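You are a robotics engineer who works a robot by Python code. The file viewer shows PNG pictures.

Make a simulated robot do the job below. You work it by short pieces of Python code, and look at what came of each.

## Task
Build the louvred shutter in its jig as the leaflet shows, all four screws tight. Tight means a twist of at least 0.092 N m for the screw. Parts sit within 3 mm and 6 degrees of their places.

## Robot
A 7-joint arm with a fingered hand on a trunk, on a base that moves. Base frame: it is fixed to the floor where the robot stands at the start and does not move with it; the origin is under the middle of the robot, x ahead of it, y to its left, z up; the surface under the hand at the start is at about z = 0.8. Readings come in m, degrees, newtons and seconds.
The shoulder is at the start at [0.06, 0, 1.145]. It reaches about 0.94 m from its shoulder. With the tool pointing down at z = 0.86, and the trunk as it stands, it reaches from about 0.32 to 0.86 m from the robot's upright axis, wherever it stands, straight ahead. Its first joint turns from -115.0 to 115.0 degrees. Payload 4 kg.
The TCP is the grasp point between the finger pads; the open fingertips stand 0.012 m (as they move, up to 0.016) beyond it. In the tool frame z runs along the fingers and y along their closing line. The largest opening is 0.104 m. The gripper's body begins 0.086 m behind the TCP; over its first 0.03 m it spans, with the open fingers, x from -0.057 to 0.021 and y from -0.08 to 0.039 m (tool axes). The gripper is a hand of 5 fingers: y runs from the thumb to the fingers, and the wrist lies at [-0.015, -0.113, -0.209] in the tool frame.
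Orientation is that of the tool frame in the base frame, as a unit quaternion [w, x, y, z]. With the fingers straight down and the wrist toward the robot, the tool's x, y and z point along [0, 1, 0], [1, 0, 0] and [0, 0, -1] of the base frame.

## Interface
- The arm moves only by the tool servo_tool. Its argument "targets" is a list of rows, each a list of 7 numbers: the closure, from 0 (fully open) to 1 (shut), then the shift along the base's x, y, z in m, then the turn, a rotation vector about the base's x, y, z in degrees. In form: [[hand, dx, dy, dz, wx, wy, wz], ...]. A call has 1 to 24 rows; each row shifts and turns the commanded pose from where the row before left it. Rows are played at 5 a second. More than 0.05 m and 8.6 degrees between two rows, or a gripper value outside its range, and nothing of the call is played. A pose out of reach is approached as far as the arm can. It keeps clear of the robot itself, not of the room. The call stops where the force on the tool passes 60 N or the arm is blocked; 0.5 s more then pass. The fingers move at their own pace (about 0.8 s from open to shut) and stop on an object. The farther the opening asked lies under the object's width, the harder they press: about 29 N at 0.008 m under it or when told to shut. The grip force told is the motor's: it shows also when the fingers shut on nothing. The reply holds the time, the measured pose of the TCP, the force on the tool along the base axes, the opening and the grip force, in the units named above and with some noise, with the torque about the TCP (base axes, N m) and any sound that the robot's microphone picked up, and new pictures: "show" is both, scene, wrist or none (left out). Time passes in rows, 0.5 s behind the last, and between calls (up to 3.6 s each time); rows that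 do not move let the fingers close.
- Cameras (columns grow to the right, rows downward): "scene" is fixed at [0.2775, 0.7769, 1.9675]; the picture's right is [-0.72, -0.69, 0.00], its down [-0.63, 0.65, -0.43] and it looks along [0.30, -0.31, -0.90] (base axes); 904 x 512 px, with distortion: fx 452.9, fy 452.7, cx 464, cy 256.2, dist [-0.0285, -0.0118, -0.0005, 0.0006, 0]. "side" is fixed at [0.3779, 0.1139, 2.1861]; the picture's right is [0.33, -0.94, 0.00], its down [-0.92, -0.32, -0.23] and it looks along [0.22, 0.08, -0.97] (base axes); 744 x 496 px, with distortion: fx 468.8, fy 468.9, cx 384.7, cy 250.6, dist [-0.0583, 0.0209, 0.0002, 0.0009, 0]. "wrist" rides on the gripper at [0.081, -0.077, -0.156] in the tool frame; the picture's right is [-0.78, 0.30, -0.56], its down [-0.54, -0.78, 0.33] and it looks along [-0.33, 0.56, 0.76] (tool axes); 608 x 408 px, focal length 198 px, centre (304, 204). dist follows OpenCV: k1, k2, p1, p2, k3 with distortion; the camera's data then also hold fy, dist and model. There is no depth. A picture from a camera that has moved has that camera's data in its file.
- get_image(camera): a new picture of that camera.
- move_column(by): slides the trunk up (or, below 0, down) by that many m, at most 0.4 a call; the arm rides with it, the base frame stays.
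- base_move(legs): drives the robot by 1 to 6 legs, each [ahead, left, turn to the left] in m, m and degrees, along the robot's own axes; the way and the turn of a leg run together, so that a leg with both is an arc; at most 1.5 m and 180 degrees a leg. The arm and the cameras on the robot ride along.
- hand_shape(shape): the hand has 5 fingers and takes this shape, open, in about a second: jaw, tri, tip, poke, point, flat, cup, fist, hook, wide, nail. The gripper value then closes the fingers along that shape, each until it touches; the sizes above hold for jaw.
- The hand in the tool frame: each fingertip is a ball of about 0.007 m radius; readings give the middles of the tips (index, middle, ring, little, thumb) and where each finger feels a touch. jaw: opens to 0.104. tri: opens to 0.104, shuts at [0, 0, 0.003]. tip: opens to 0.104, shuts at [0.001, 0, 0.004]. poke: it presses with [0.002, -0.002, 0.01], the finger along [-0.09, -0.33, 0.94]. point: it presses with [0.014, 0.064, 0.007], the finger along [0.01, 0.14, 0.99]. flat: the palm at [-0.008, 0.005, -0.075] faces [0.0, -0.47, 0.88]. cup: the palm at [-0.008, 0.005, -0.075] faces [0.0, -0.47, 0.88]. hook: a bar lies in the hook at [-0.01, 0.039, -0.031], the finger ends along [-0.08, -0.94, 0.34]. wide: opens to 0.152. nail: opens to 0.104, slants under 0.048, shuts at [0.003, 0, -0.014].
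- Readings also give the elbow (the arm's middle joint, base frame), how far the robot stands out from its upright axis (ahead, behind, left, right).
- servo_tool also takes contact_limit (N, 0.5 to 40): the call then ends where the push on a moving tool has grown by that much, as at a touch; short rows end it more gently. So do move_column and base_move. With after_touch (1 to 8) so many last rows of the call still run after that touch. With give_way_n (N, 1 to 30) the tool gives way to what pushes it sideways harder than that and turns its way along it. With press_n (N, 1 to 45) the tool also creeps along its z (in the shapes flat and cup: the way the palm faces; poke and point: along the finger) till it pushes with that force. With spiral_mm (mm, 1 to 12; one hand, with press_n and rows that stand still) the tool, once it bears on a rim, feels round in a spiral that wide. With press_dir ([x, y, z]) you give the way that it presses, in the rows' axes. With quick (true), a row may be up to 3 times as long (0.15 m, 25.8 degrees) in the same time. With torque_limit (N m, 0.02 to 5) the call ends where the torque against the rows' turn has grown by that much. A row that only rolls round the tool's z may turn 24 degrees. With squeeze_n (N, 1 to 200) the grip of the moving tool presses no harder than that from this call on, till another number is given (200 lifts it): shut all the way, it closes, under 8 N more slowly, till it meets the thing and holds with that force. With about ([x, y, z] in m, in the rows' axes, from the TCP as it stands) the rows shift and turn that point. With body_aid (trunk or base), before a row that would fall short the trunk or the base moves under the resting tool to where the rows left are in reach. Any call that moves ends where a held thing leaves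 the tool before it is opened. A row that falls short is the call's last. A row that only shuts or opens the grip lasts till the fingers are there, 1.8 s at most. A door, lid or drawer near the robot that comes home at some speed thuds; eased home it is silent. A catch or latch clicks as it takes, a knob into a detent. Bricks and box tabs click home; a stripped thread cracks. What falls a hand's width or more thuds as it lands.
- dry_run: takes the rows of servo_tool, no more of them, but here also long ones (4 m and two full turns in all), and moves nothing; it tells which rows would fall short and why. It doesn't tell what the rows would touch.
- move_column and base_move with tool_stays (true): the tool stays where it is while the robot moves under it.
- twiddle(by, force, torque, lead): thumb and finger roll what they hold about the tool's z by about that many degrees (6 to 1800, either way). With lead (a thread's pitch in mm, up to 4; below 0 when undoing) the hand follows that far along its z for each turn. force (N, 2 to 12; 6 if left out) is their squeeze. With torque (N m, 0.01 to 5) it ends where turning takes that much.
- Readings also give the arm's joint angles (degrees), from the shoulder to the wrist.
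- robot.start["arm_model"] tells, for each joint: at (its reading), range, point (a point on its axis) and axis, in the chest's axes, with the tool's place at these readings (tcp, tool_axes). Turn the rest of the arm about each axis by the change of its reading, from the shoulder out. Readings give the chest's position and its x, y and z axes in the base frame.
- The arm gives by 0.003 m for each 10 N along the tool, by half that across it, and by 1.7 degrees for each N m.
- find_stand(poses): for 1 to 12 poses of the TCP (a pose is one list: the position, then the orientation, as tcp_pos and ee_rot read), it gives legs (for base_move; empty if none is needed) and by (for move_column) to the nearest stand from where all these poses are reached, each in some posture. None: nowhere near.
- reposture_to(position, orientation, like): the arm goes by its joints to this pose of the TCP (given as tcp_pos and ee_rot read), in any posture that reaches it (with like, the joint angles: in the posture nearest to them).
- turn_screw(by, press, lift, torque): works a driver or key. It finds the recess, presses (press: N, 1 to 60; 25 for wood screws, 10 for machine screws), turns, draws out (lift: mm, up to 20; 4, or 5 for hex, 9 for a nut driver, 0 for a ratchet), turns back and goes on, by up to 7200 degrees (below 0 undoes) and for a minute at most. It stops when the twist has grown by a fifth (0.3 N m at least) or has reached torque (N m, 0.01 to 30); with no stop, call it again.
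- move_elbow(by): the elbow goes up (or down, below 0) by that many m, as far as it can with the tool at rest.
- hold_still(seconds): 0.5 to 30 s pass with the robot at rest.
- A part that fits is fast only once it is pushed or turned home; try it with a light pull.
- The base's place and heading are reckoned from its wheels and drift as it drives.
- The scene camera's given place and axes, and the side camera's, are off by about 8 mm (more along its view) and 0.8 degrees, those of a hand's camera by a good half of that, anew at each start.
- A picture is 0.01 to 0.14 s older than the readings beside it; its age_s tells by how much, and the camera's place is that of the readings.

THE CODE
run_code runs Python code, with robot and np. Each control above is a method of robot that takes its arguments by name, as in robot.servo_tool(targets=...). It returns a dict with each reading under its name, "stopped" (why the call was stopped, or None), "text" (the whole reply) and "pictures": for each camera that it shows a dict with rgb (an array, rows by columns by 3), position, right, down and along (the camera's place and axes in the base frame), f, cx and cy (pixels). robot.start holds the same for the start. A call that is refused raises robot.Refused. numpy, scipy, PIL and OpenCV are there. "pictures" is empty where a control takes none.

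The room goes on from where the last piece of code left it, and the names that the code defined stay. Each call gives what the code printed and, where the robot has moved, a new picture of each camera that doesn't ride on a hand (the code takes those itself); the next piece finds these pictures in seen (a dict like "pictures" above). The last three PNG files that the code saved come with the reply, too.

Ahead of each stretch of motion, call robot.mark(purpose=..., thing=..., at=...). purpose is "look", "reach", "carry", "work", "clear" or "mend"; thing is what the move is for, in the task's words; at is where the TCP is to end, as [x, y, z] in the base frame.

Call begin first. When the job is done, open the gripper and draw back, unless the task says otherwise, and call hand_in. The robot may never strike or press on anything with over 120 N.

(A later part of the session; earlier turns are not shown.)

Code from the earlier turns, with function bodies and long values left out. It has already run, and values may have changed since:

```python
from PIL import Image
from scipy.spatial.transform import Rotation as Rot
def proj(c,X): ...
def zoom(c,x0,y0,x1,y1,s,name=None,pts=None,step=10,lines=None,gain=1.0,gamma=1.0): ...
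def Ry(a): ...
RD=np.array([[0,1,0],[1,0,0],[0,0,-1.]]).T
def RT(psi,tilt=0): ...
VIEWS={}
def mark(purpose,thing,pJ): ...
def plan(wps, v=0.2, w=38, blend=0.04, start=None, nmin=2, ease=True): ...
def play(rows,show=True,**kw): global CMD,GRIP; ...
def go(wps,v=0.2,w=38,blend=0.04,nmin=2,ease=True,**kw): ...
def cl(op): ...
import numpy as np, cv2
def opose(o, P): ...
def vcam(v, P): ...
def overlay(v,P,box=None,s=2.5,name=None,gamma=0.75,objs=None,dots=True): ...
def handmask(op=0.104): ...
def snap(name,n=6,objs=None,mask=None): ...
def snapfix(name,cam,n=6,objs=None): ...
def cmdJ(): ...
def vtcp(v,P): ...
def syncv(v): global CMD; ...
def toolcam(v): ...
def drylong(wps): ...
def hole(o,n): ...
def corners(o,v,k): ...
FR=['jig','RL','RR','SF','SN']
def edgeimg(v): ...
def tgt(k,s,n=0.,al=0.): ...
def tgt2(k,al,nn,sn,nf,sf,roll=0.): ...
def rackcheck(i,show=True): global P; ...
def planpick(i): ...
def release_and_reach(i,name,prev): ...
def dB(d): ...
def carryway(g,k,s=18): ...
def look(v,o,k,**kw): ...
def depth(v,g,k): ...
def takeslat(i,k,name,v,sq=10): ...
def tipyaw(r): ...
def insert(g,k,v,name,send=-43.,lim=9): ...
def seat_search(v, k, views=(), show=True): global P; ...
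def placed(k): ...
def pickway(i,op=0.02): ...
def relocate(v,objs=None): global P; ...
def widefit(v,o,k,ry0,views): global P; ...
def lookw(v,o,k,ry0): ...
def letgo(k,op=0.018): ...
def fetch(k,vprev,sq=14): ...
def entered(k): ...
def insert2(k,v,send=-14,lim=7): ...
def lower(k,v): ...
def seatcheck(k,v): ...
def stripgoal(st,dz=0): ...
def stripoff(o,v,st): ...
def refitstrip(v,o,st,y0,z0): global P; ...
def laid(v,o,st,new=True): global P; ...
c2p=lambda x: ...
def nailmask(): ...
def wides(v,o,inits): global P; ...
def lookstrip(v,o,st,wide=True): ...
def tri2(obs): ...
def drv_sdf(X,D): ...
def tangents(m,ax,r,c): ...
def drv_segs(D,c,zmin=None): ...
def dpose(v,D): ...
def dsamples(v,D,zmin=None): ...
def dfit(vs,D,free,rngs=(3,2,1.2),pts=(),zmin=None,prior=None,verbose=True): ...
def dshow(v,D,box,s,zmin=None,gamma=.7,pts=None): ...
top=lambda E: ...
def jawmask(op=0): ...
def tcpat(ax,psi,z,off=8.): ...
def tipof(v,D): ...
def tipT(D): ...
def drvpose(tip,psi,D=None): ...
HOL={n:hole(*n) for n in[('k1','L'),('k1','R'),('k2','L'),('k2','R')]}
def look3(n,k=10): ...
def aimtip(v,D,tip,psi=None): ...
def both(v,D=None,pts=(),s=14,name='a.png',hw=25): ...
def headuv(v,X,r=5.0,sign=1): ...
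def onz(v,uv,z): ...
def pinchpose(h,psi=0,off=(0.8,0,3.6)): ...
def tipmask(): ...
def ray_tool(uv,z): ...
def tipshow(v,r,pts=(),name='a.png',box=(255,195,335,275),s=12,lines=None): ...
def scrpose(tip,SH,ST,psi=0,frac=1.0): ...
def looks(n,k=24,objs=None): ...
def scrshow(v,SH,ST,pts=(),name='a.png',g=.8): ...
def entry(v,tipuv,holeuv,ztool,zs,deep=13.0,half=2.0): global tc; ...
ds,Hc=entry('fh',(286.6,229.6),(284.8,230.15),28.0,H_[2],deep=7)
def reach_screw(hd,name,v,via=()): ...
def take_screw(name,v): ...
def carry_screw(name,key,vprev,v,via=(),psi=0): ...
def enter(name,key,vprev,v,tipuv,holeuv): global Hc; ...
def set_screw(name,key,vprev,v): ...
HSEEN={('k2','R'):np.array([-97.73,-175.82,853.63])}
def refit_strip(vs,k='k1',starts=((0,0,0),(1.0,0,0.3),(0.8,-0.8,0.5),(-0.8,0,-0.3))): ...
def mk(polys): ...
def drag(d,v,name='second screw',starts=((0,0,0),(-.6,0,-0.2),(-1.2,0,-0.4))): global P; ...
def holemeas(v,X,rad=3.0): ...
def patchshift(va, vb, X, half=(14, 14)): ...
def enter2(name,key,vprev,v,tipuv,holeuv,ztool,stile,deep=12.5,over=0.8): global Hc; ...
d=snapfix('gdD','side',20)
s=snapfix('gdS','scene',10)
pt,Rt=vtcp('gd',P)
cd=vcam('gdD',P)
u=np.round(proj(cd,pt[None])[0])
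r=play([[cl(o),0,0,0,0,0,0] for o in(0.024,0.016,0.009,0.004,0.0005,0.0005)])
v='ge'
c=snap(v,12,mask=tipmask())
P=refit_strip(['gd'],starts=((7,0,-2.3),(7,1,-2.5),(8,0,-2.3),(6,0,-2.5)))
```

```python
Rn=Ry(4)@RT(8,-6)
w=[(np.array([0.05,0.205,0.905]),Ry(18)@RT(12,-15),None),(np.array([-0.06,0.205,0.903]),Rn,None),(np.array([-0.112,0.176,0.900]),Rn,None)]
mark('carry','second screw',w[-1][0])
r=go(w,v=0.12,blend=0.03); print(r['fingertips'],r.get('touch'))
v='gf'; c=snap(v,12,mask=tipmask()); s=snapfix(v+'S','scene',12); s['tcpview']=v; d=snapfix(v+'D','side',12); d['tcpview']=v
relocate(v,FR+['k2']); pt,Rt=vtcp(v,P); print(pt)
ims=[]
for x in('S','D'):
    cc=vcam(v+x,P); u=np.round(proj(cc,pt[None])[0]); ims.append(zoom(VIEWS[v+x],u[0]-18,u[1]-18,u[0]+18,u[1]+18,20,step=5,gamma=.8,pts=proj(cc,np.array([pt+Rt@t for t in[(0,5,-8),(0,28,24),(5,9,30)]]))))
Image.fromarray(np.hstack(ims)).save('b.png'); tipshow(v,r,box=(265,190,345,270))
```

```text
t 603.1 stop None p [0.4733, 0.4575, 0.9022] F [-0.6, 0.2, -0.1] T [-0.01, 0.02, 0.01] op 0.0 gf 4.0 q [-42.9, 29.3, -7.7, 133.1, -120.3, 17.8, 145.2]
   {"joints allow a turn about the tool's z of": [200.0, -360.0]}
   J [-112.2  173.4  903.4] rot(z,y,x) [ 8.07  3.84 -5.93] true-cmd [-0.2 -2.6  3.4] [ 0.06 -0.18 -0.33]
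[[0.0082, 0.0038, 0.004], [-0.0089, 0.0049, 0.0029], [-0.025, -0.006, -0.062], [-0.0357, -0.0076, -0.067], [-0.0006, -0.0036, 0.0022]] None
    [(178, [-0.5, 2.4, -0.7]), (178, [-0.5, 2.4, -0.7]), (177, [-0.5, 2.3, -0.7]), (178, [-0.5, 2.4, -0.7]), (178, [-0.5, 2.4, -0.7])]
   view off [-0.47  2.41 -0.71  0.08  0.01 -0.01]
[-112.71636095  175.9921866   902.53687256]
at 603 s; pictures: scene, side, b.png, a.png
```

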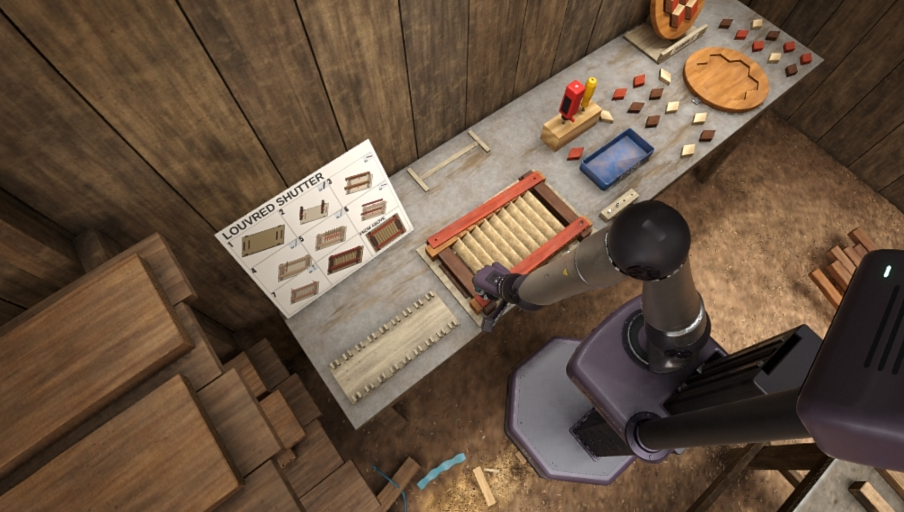

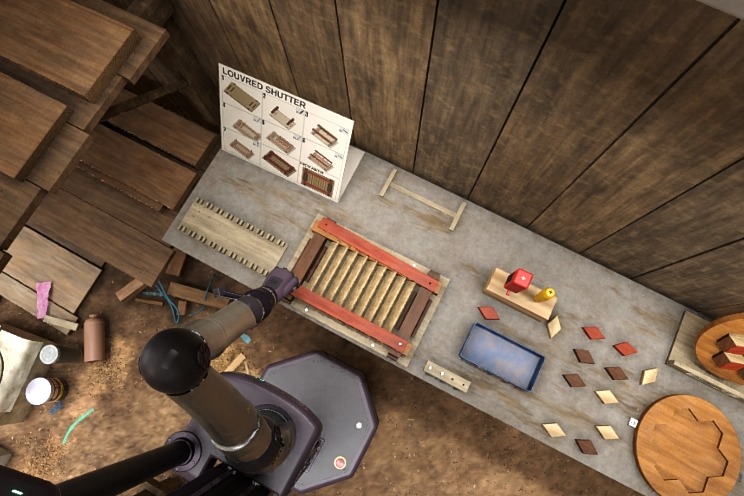

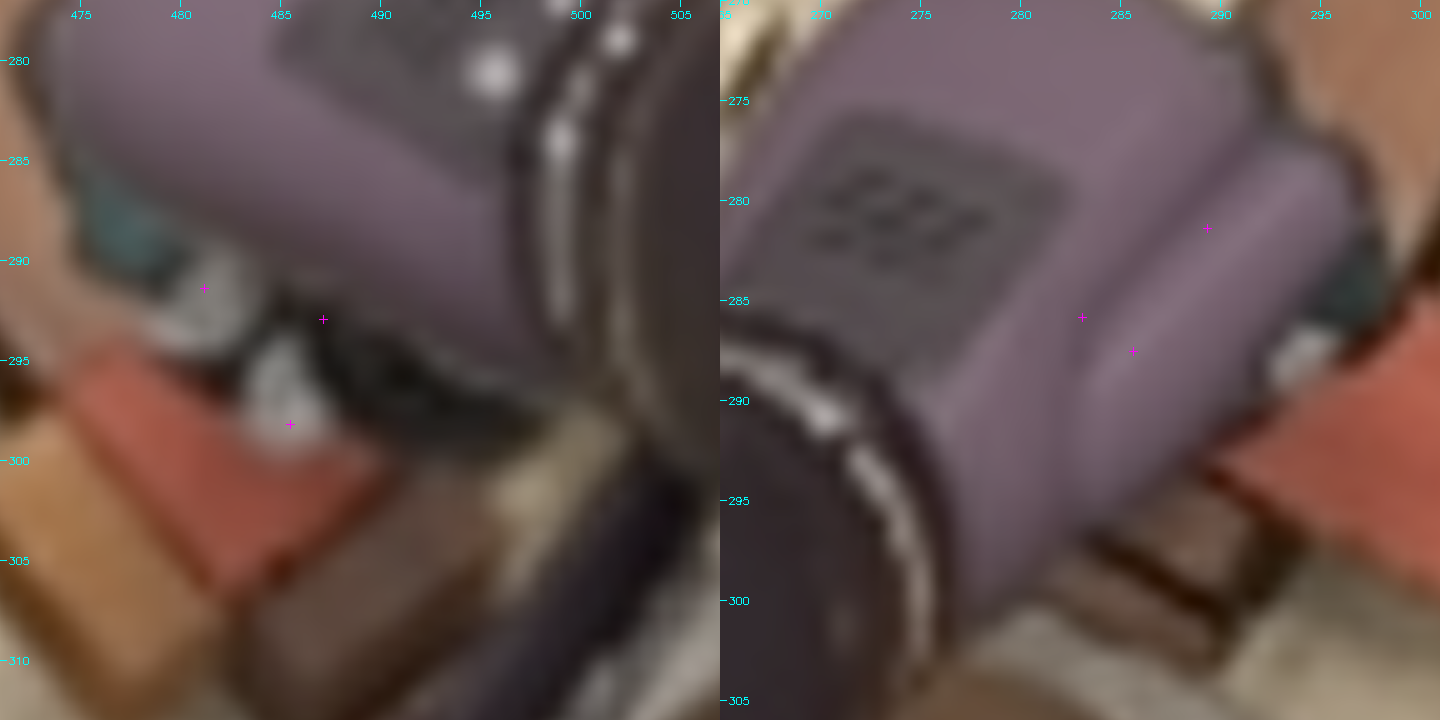

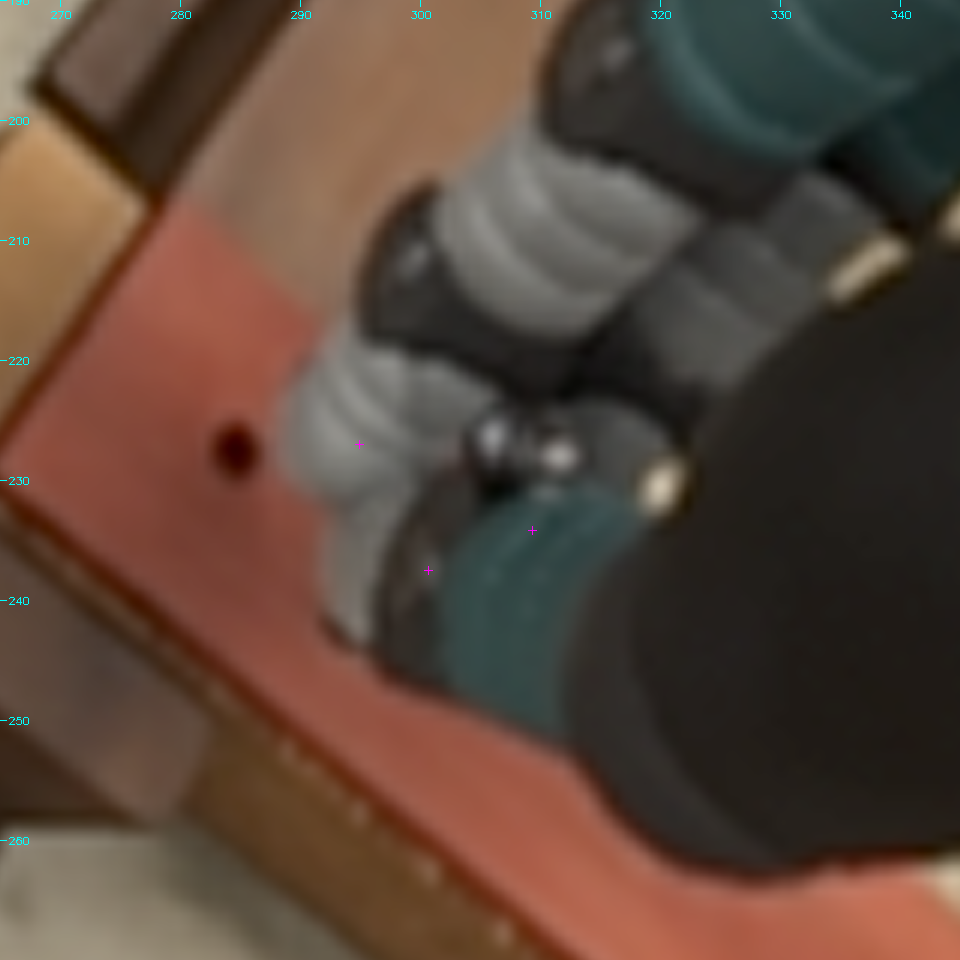

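```python
syncv('gf'); pc,Rc=cmdJ()
w=[(np.array([-0.150,0.176,0.895]),Rc,None),(np.array([-0.163,0.176,0.880]),Rc,None),(np.array([-0.163,0.176,0.8635]),Rc,None)]
mark('mend','second screw',np.array([-0.137,0.176,0.8635]))
print(drylong([x[:2] for x in w])['text'][:100])
rows=plan(w,v=0.08,blend=0.01)
r=play(rows)
r=go([(np.array([-0.140,0.176,0.8635]),Rc,None)],v=0.02,ease=False,contact_limit=3); print(r['fingertips'],r.get('touch'))
v='gg'; c=snap(v,12,mask=tipmask()); relocate(v,FR+['k2']); pt,Rt=vtcp(v,P); print(pt); tipshow(v,r,box=(265,190,345,270))
```

```text
seen-cmd [-0.72 -0.01  2.54] [ 0.14 -0.17 -0.34]
every row is in reach
fingertips at the last pose, as now bent (base frame): [[0.428, 0.472, 0.857],
t 605.0 stop None p [0.423, 0.4633, 0.8631] F [-0.2, 0.0, -0.3] T [0.0, -0.03, -0.06] op 0.0 gf 4.0 q [-39.9, 36.4, 3.0, 138.5, -129.7, 30.6, 161.0]
   {"joints allow a turn about the tool's z of": [210.0, -360.0]}
   J [-162.   173.8  862.2] rot(z,y,x) [ 8.04  3.83 -5.91] true-cmd [ 1.  -2.2 -1.3] [-0.06 -0.02 -0.02]
t 606.8 stop None p [0.4464, 0.462, 0.8622] F [1.1, 0.5, -0.9] T [0.01, 0.03, 0.02] op 0.0 gf 3.7 q [-34.7, 36.9, 4.8, 135.7, -129.4, 29.6, 156.2]
   {"joints allow a turn about the tool's z of": [200.0, -360.0]}
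   J [-139.4  172.8  861.4] rot(z,y,x) [ 7.95  3.9  -5.88] true-cmd [ 0.6 -3.2 -2.1] [-0.04  0.05 -0.11]
[[0.0082, 0.0038, 0.004], [-0.0095, 0.0043, 0.0026], [-0.025, -0.006, -0.062], [-0.0357, -0.0076, -0.067], [-0.0006, -0.0036, 0.0022]] None
    [(237, [-1.0, 2.5, 0.3]), (237, [-1.0, 2.5, 0.3]), (184, [-1.0, 0.2, 0.1]), (236, [-1.0, 2.5, 0.3]), (239, [-0.9, 2.5, 0.2])]
   view off [-0.92  2.5   0.25 -0.02 -0.04  0.09]
[-140.06835036  175.3987613   861.78227817]
at 607 s; pictures: scene, side, a.png
```

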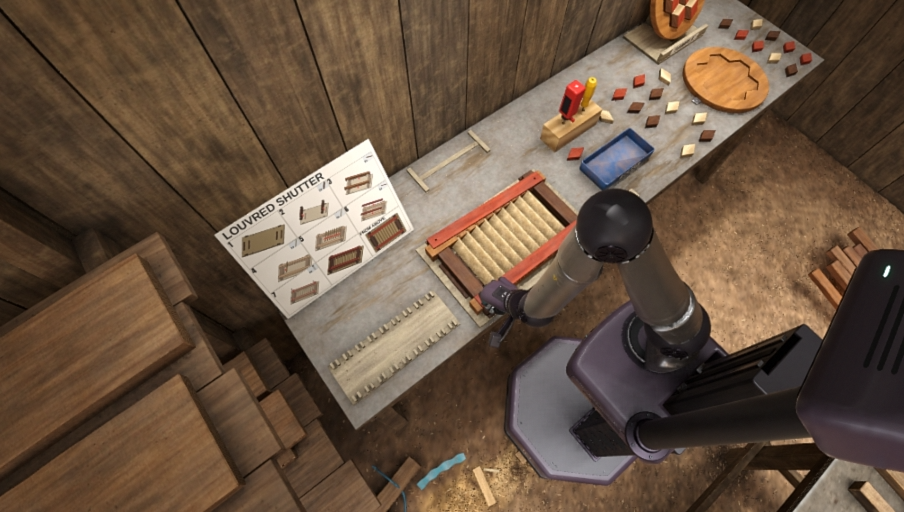

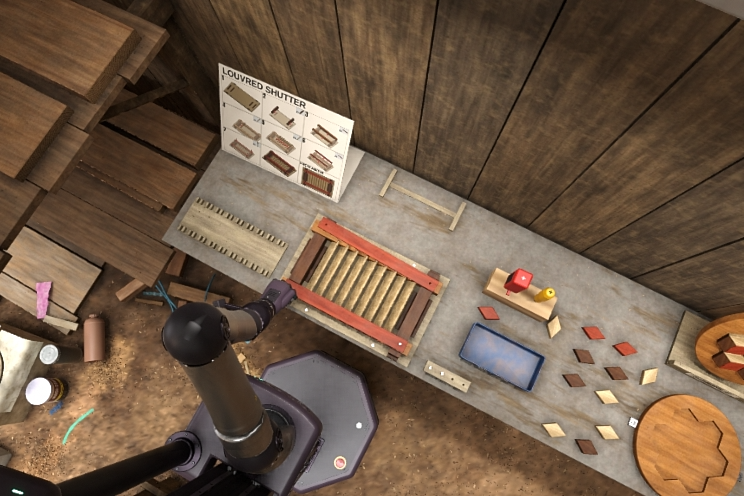

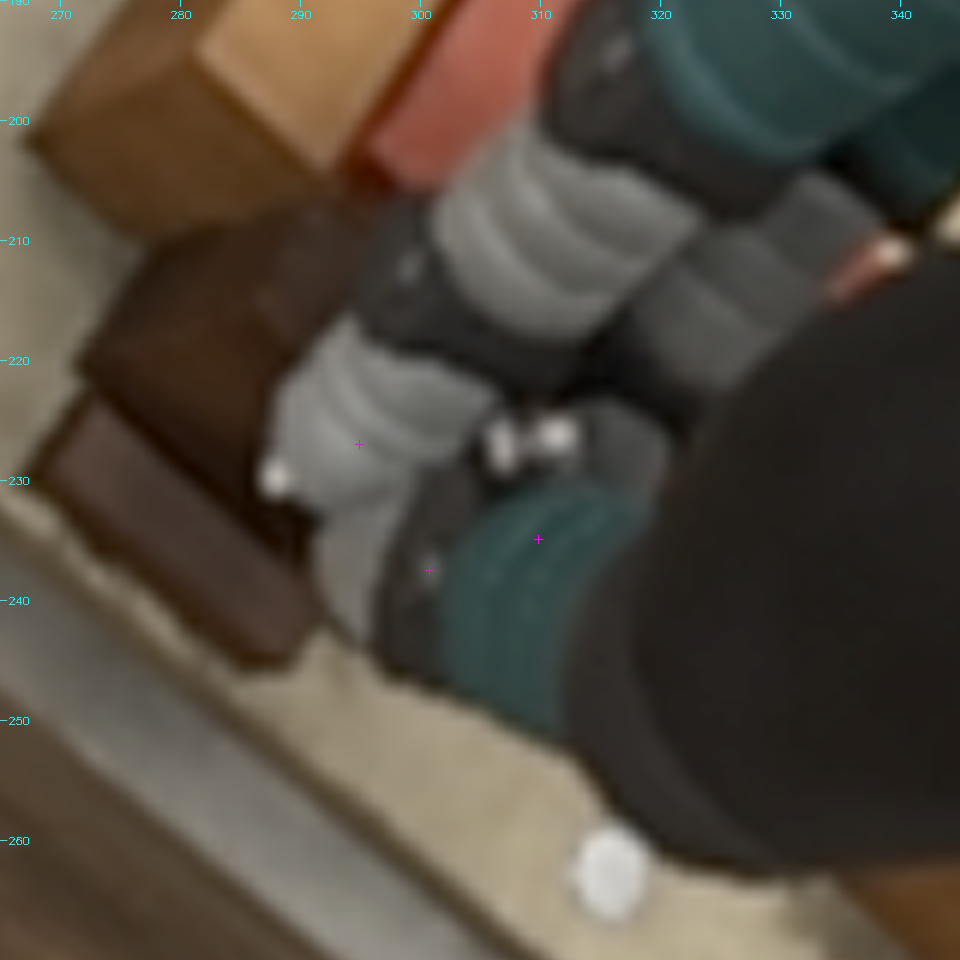

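```python
c=snap('gg',30,mask=tipmask()); tc=toolcam('gg'); pt,Rt=vtcp('gg',P)
for z in(26,28,30,32,34): T=ray_tool((287.9,229.8),z); print(T,np.round(pt+Rt@T,1))
for z in(-11,-9,-7): T=ray_tool((310.6,226.5),z); print(T,np.round(pt+Rt@T,1))
p,R=opose('RL',P); print(p+R@[-P['rL']/2,0,0])
Image.fromarray(zoom(c,278,215,320,245,24,step=5,gamma=.6)).save('a.png')
overlay('gg',P,(255,175,325,255),12,'b.png',objs=['RL','SN','k2','jig'])
```

```text
[ 5.19  8.33 26.  ] [-134.3  178.9  834.8]
[ 4.39  9.33 28.  ] [-133.3  178.1  832.8]
[ 3.59 10.34 30.  ] [-132.4  177.2  830.8]
[ 2.78 11.34 32.  ] [-131.4  176.4  828.9]
[ 1.98 12.35 34.  ] [-130.4  175.5  826.9]
[ -0.03   4.83 -11.  ] [-134.6  177.1  872.3]
[-1.11  6.05 -9.  ] [-133.3  176.   870.3]
[-2.19  7.26 -7.  ] [-132.1  174.9  868.3]
[  0.23777167  45.45685185 810.72703058]
at 607 s; pictures: a.png, b.png
```

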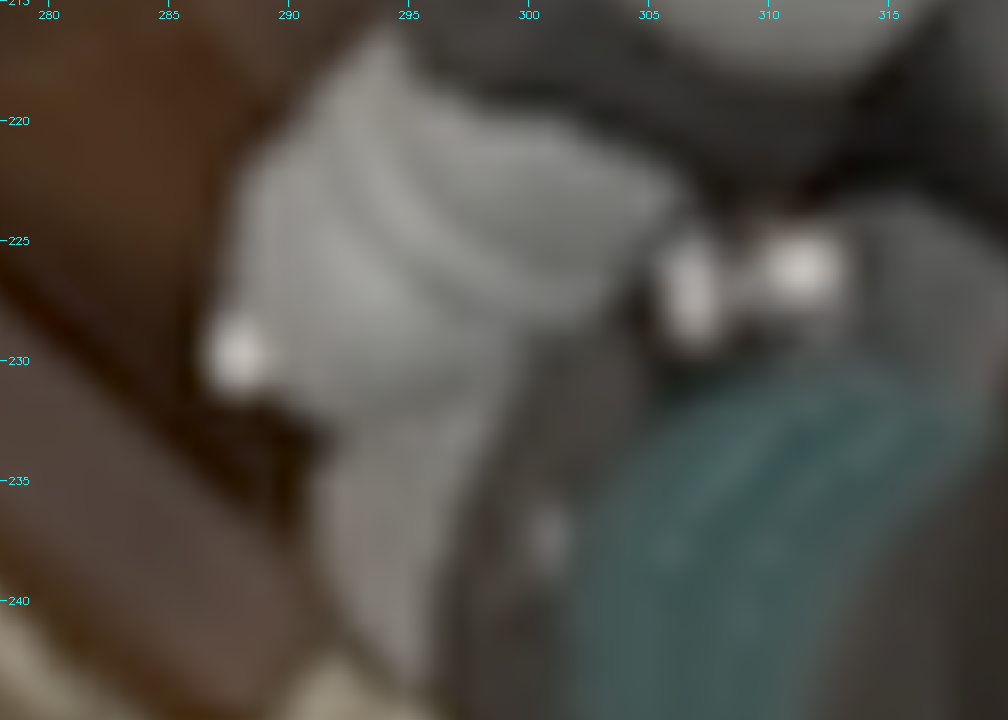

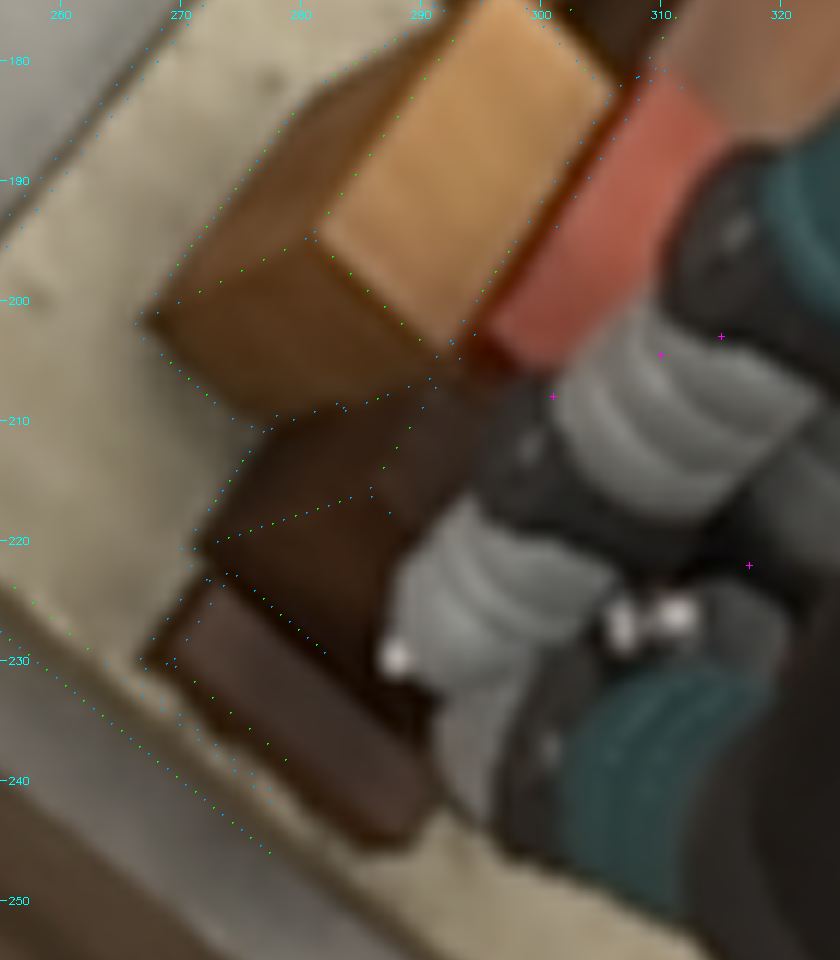

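```python
SH=np.array([-0.9,5.8,-9.4]); ST=np.array([2.9,11.2,31.0])
P['k2.a']=-0.25+0.107; P['k2.x']=-97.5-0.33
for k in HOL: HOL[k]=hole(*k)
print(HOL['k2','L'],HOL['k2','R'])
syncv('gg'); pc,Rc=cmdJ(); H_=HOL['k2','L']
p2,R2=scrpose(H_+[0,0,6],SH,ST,8); print(np.round(Rot.from_matrix(R2@RD.T).as_euler('zyx',degrees=True),1))
mark('carry','second screw',p2)
r=go([(pc+[-0.002,0,0.004],Rc,None),(pc+[-0.002,0,0.033],Rc,None),(p2+[0,0,0.004],R2,None),(p2,R2,None)],v=0.06,blend=0.005); print(r['fingertips'],r.get('touch'))
v='gh'; c=snap(v,24,mask=tipmask()); relocate(v,FR+['k2']); pt,Rt=vtcp(v,P); print(pt,pt+Rt@ST,proj(vcam(v,P),np.array([pt+Rt@ST,H_])))
Image.fromarray(zoom(c,278,215,320,245,24,step=2,gamma=.6)).save('a.png')
```

```text
[-97.39247483 175.7950947  853.63325267] [ -98.26752517 -174.81041408  853.63325267]
   seen-cmd [-0.07 -0.6  -1.72] [-0.06  0.   -0.03]
[ 8.4  6.8 -6.4]
t 608.9 stop None p [0.4819, 0.4568, 0.8922] F [-0.6, 0.2, -1.0] T [0.03, 0.0, -0.03] op 0.0 gf 3.8 q [-36.7, 31.0, -3.6, 130.0, -112.4, 15.6, 134.1]
   {"joints allow a turn about the tool's z of": [200.0, -360.0]}
   J [-103.7  172.5  893.5] rot(z,y,x) [ 8.59  6.88 -6.2 ] true-cmd [ 0.6 -2.4  1.5] [0.2  0.15 0.2 ]
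[[0.0082, 0.0038, 0.004], [-0.0095, 0.0043, 0.0026], [-0.025, -0.006, -0.062], [-0.0357, -0.0076, -0.067], [-0.0006, -0.0036, 0.0022]] None
    [(172, [-1.0, 2.6, 0.3]), (172, [-1.0, 2.6, 0.3]), (169, [-1.0, 2.4, 0.2]), (172, [-1.0, 2.6, 0.3]), (172, [-1.0, 2.6, 0.3])]
   view off [-0.97  2.63  0.26 -0.    0.02  0.02]
[-104.67262231  175.17478179  893.70404955] [-97.83435075 176.23052265 861.34708038] [[288.21345587 229.64713354]
 [285.21217365 230.06720502]]
at 609 s; pictures: scene, side, a.png
```

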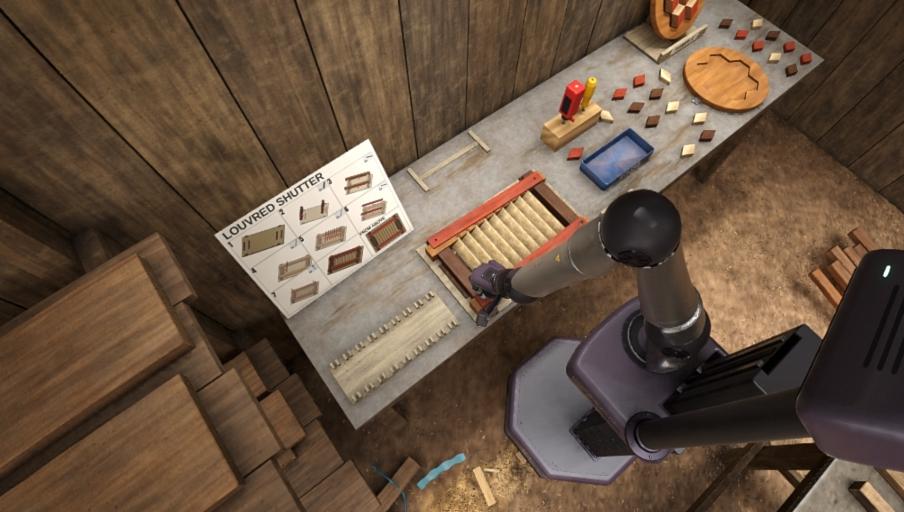

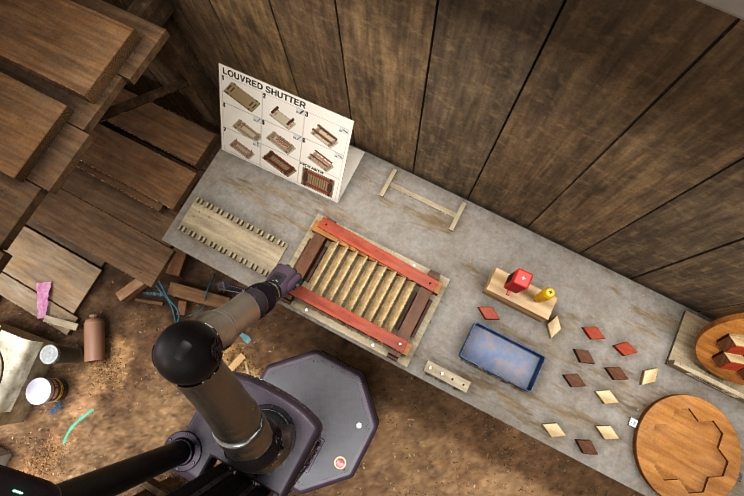

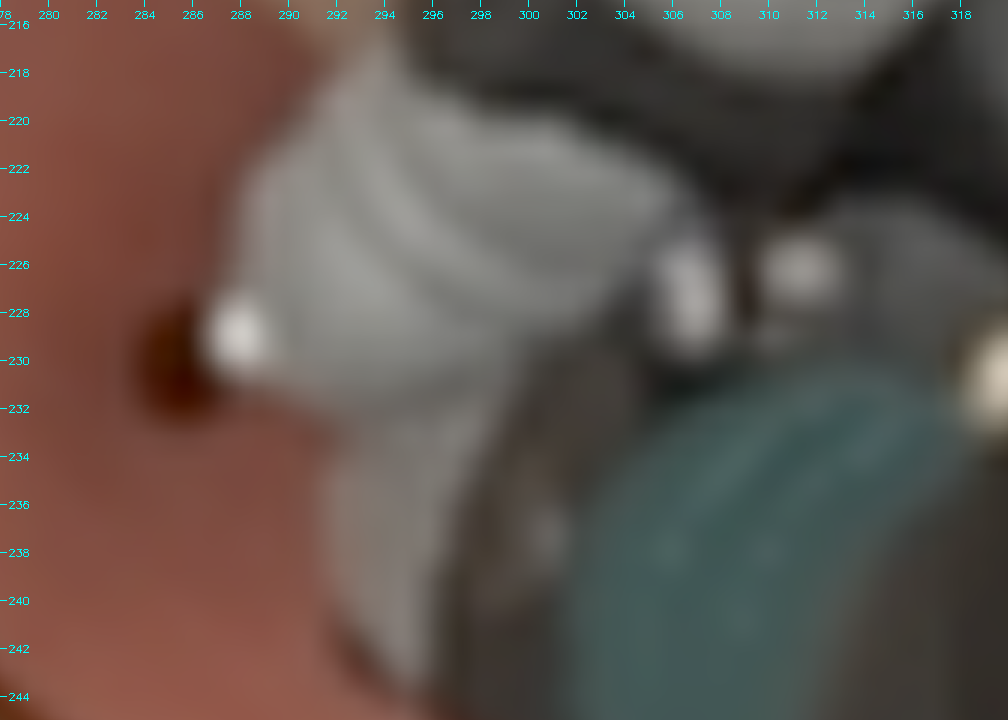

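```python
r=enter2('second screw',('k2','L'),'gh','gi',(288.3,228.9),(285.7,230.2),30.8,np.array([-97.3,176.0]),deep=16.5,over=0.3)
```

```text
point [-97.1 176.7 861.4] tool [ 3.21 11.94 30.8 ] hole [-97.1 175.2 853.6] ray [ 0.43 -0.42 -1.  ]
   offset to stile hole [-0.18  0.8   0.  ]
t 612.2 stop None p [0.4814, 0.4563, 0.8696] F [-1.0, -0.4, 2.0] T [0.01, 0.0, -0.05] op 0.0 gf 4.3 q [-31.4, 35.9, 2.2, 129.5, -122.1, 20.3, 142.9]
   {'touch': [[0.0087, 0.0035, 0.0067], None, None, None, None], "joints allow a turn about the tool's z of": [200.0, -360.0]}
   J [-103.4  172.4  868.9] rot(z,y,x) [ 8.56  6.87 -6.19] true-cmd [ 1.1 -1.9  1.2] [0.21 0.13 0.17]
[[0.0074, 0.0042, 0.0043], [-0.0095, 0.0043, 0.0026], [-0.025, -0.006, -0.062], [-0.0357, -0.0076, -0.067], [-0.0006, -0.0036, 0.0022]] [[0.0087, 0.0035, 0.0067], None, None, None, None]
    [(264, [-1.4, 2.1, 0.2]), (264, [-1.4, 2.1, 0.2]), (204, [-1.4, -0.1, -0.1]), (264, [-1.4, 2.1, 0.2]), (264, [-1.4, 2.1, 0.2])]
   view off [-1.41  2.1   0.19  0.04 -0.03  0.  ]
[-104.6920182   174.65385409  869.04325651]
at 612 s; pictures: scene, side, a.png
```

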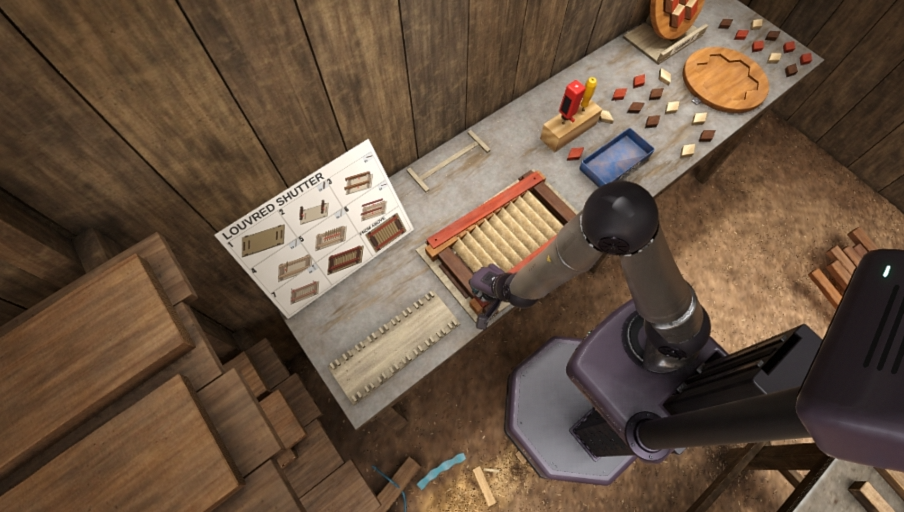

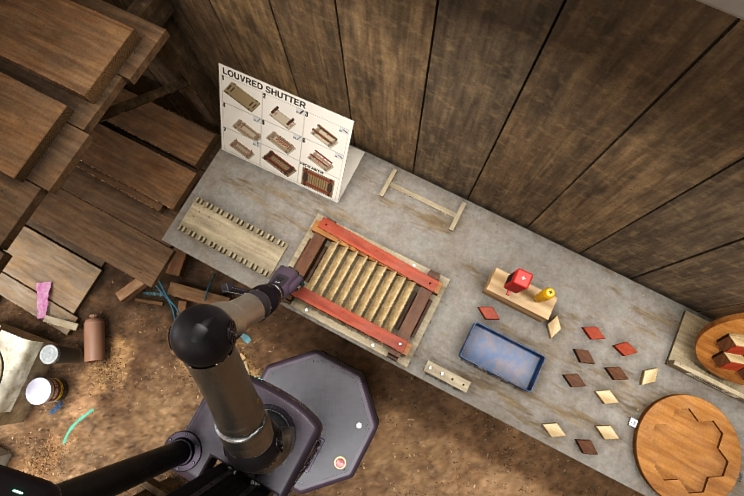

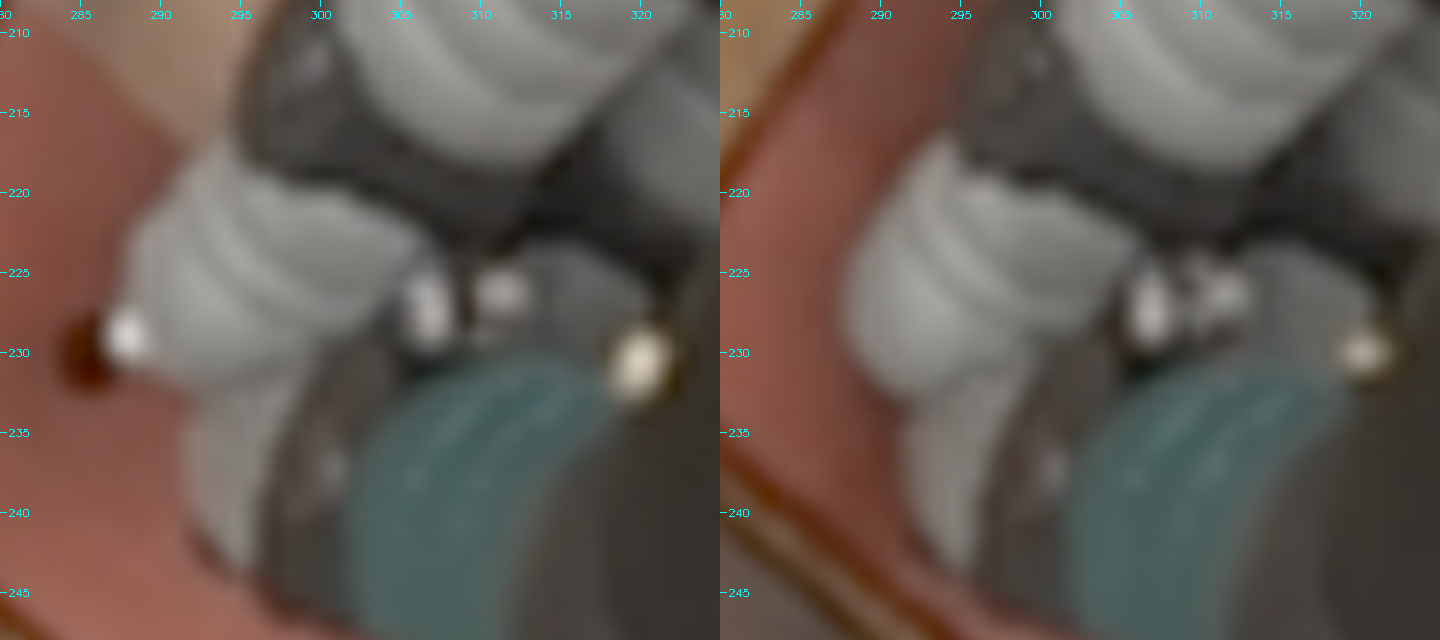

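```python
def release(name,v,objs=None):
    pc,Rc=cmdJ(); mark('clear',name,pc+[0,0,0.004]); g=cl(0.032)
    r=play([[cl(0.008),0,0,0.0012,0,0,0],[cl(0.018),0,0,0.0008,0,0,0],[g,0,0,0.0008,0,0,0],[g,0,0,0.0008,0,0,0]]); print(r['fingertips'],r.get('touch'))
    c=snap(v,10,mask=tipmask()); relocate(v,objs or FR+['k2']); cw=vcam(v,P)
    Image.fromarray(zoom(c,255,195,335,275,12,step=10,gamma=.7,pts=proj(cw,np.array([Hc+[0,0,z] for z in(0,5,10,15,20,25)])))).save('a.png'); return r
r=release('second screw','gj')
```

```text
t 614.5 stop None p [0.4827, 0.4556, 0.8723] F [1.7, -0.5, 2.9] T [-0.03, -0.09, -0.03] op 0.0329 gf 0.1 q [-31.7, 35.2, 1.8, 129.6, -121.2, 19.8, 142.0]
   {'touch': [[0.0129, 0.0268, 0.0121], None, None, None, None], "joints allow a turn about the tool's z of": [200.0, -360.0]}
   J [-101.5  172.   873.5] rot(z,y,x) [ 8.44  6.75 -6.2 ] true-cmd [ 3.  -2.3  2.2] [ 0.18 -0.01  0.07]
[[0.0093, 0.026, 0.004], [-0.0086, 0.0228, 0.0038], [-0.0238, -0.0071, -0.0551], [-0.0373, -0.0084, -0.063], [0.0008, -0.0245, 0.003]] [[0.0129, 0.0268, 0.0121], None, None, None, None]
    [(199, [-2.5, 1.9, -0.9]), (199, [-2.5, 1.9, -0.9]), (125, [-2.4, -0.4, -1.5]), (199, [-2.5, 1.9, -0.9]), (179, [-1.3, 1.9, -1.2])]
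   view off [-2.53  1.88 -0.91  0.07  0.03  0.09]
at 614 s; pictures: scene, side, a.png
```

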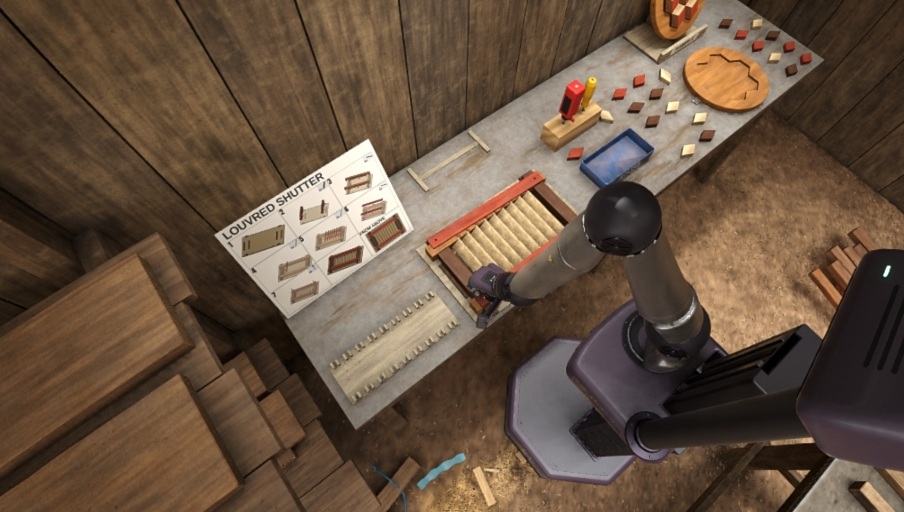

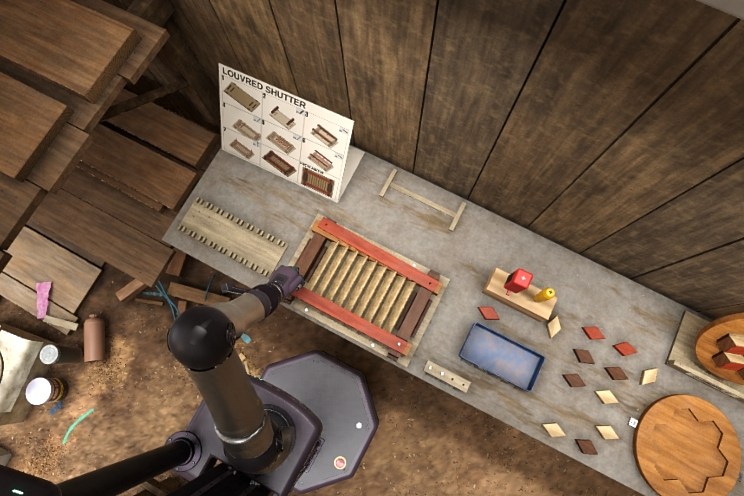

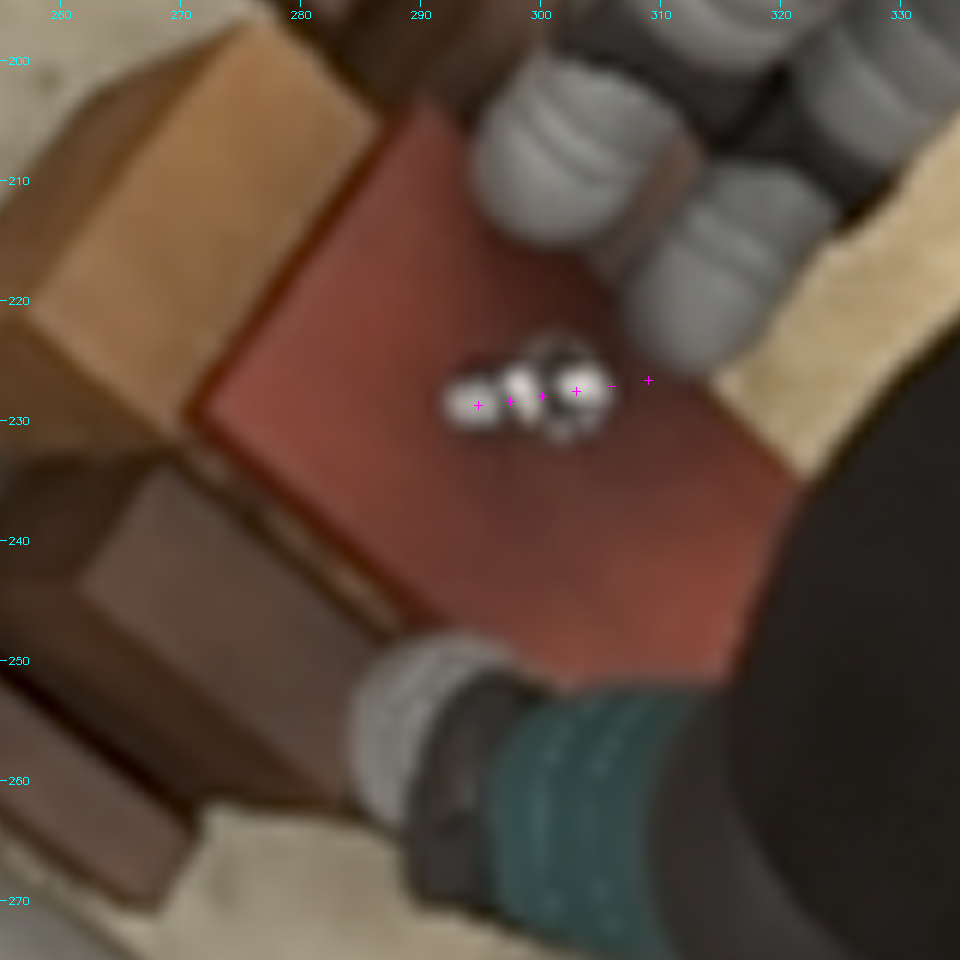

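```python
HSEEN[('k2','L')]=Hc.copy()
syncv('gj'); pc,Rc=cmdJ(); g=cl(0.06)
Rp=Ry(12)@RT(0); FB=np.array([-0.3,37.6,4.0])
def ballpose(b): return (np.array(b)-Rp@FB)/1000
w=[(pc+[0,0,0.03],Rc,cl(0.036)),(ballpose((125,100,890)),Rp,g),(ballpose((140,95,875)),Rp,g),(ballpose((140,95,847.5)),Rp,g)]
t=drylong([x[:2] for x in w]+[(ballpose((120,96.5,847.5)),Rp)])['text']; print(t[:400])
if t.startswith('every'):
    mark('mend','far cover strip',w[-1][0])
    r=go(w,v=0.17,blend=0.015); print(r['fingertips'],r.get('touch'))
    v='gk'; c=snap(v,10,mask=handmask()); relocate(v,FR+['k2']); P=refit_strip([v],starts=((0,0,0),(0,1.2,0))); pt,Rt=vtcp(v,P); print([np.round(pt+Rt@(np.array(r['fingertips'][i])*1000),1) for i in(0,1,4)])
    Image.fromarray(zoom(c,0,0,608,408,2,step=50,gamma=.8)).save('a.png')
```

```text
seen-cmd [ 0.51 -0.1   1.14] [0.25 0.02 0.15]
every row is in reach
fingertips at the last pose, as now bent (base frame): [[0.684, 0.361, 0.849], [0.678, 0.344, 0.85], [0.66, 0.331, 0.914], [0.658, 0.319, 0.921], [0.634, 0.359, 0.861]]
t 617.2 stop None p [0.6786, 0.3506, 0.8586] F [0.5, -0.5, 0.3] T [0.03, -0.02, -0.03] op 0.0596 gf 0.0 q [-36.9, 58.6, -39.3, 93.5, -107.3, -25.0, 135.4]
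   {"joints allow a turn about the tool's z of": [20.0, -140.0]}
   J [106.9  92.4 858.5] rot(z,y,x) [ 0.22 11.92 -0.3 ] true-cmd [ 2.8 -2.9 -0.8] [-0.26 -0.08  0.22]
[[0.0087, 0.0368, 0.0038], [-0.0092, 0.0367, 0.0039], [-0.0238, -0.0071, -0.0551], [-0.0373, -0.0084, -0.063], [0.0001, -0.0387, 0.0032]] None
    [(481, [-1.8, 2.2, -0.1]), (482, [-1.8, 2.2, -0.1]), (185, [-1.7, 1.1, -0.1]), (480, [-1.8, 2.2, -0.1]), (479, [-1.7, 2.2, -0.0])]
   view off [-1.76  2.23 -0.06 -0.08  0.09  0.08]
515 [105.94, -0.96, -2.49] [[113.6, 174.2], [98.3, -176.1]] [[-1.8, 2.2, -0.0]]
516 [106.14, -0.95, -2.43] [[113.6, 174.2], [98.7, -176.1]] [[-1.8, 2.2, -0.0]]
[array([140.1, 103.2, 847.1]), array([140.1,  85.3, 847.1]), array([ 66.4,  94.3, 863.4])]
at 617 s; pictures: scene, side, a.png
```

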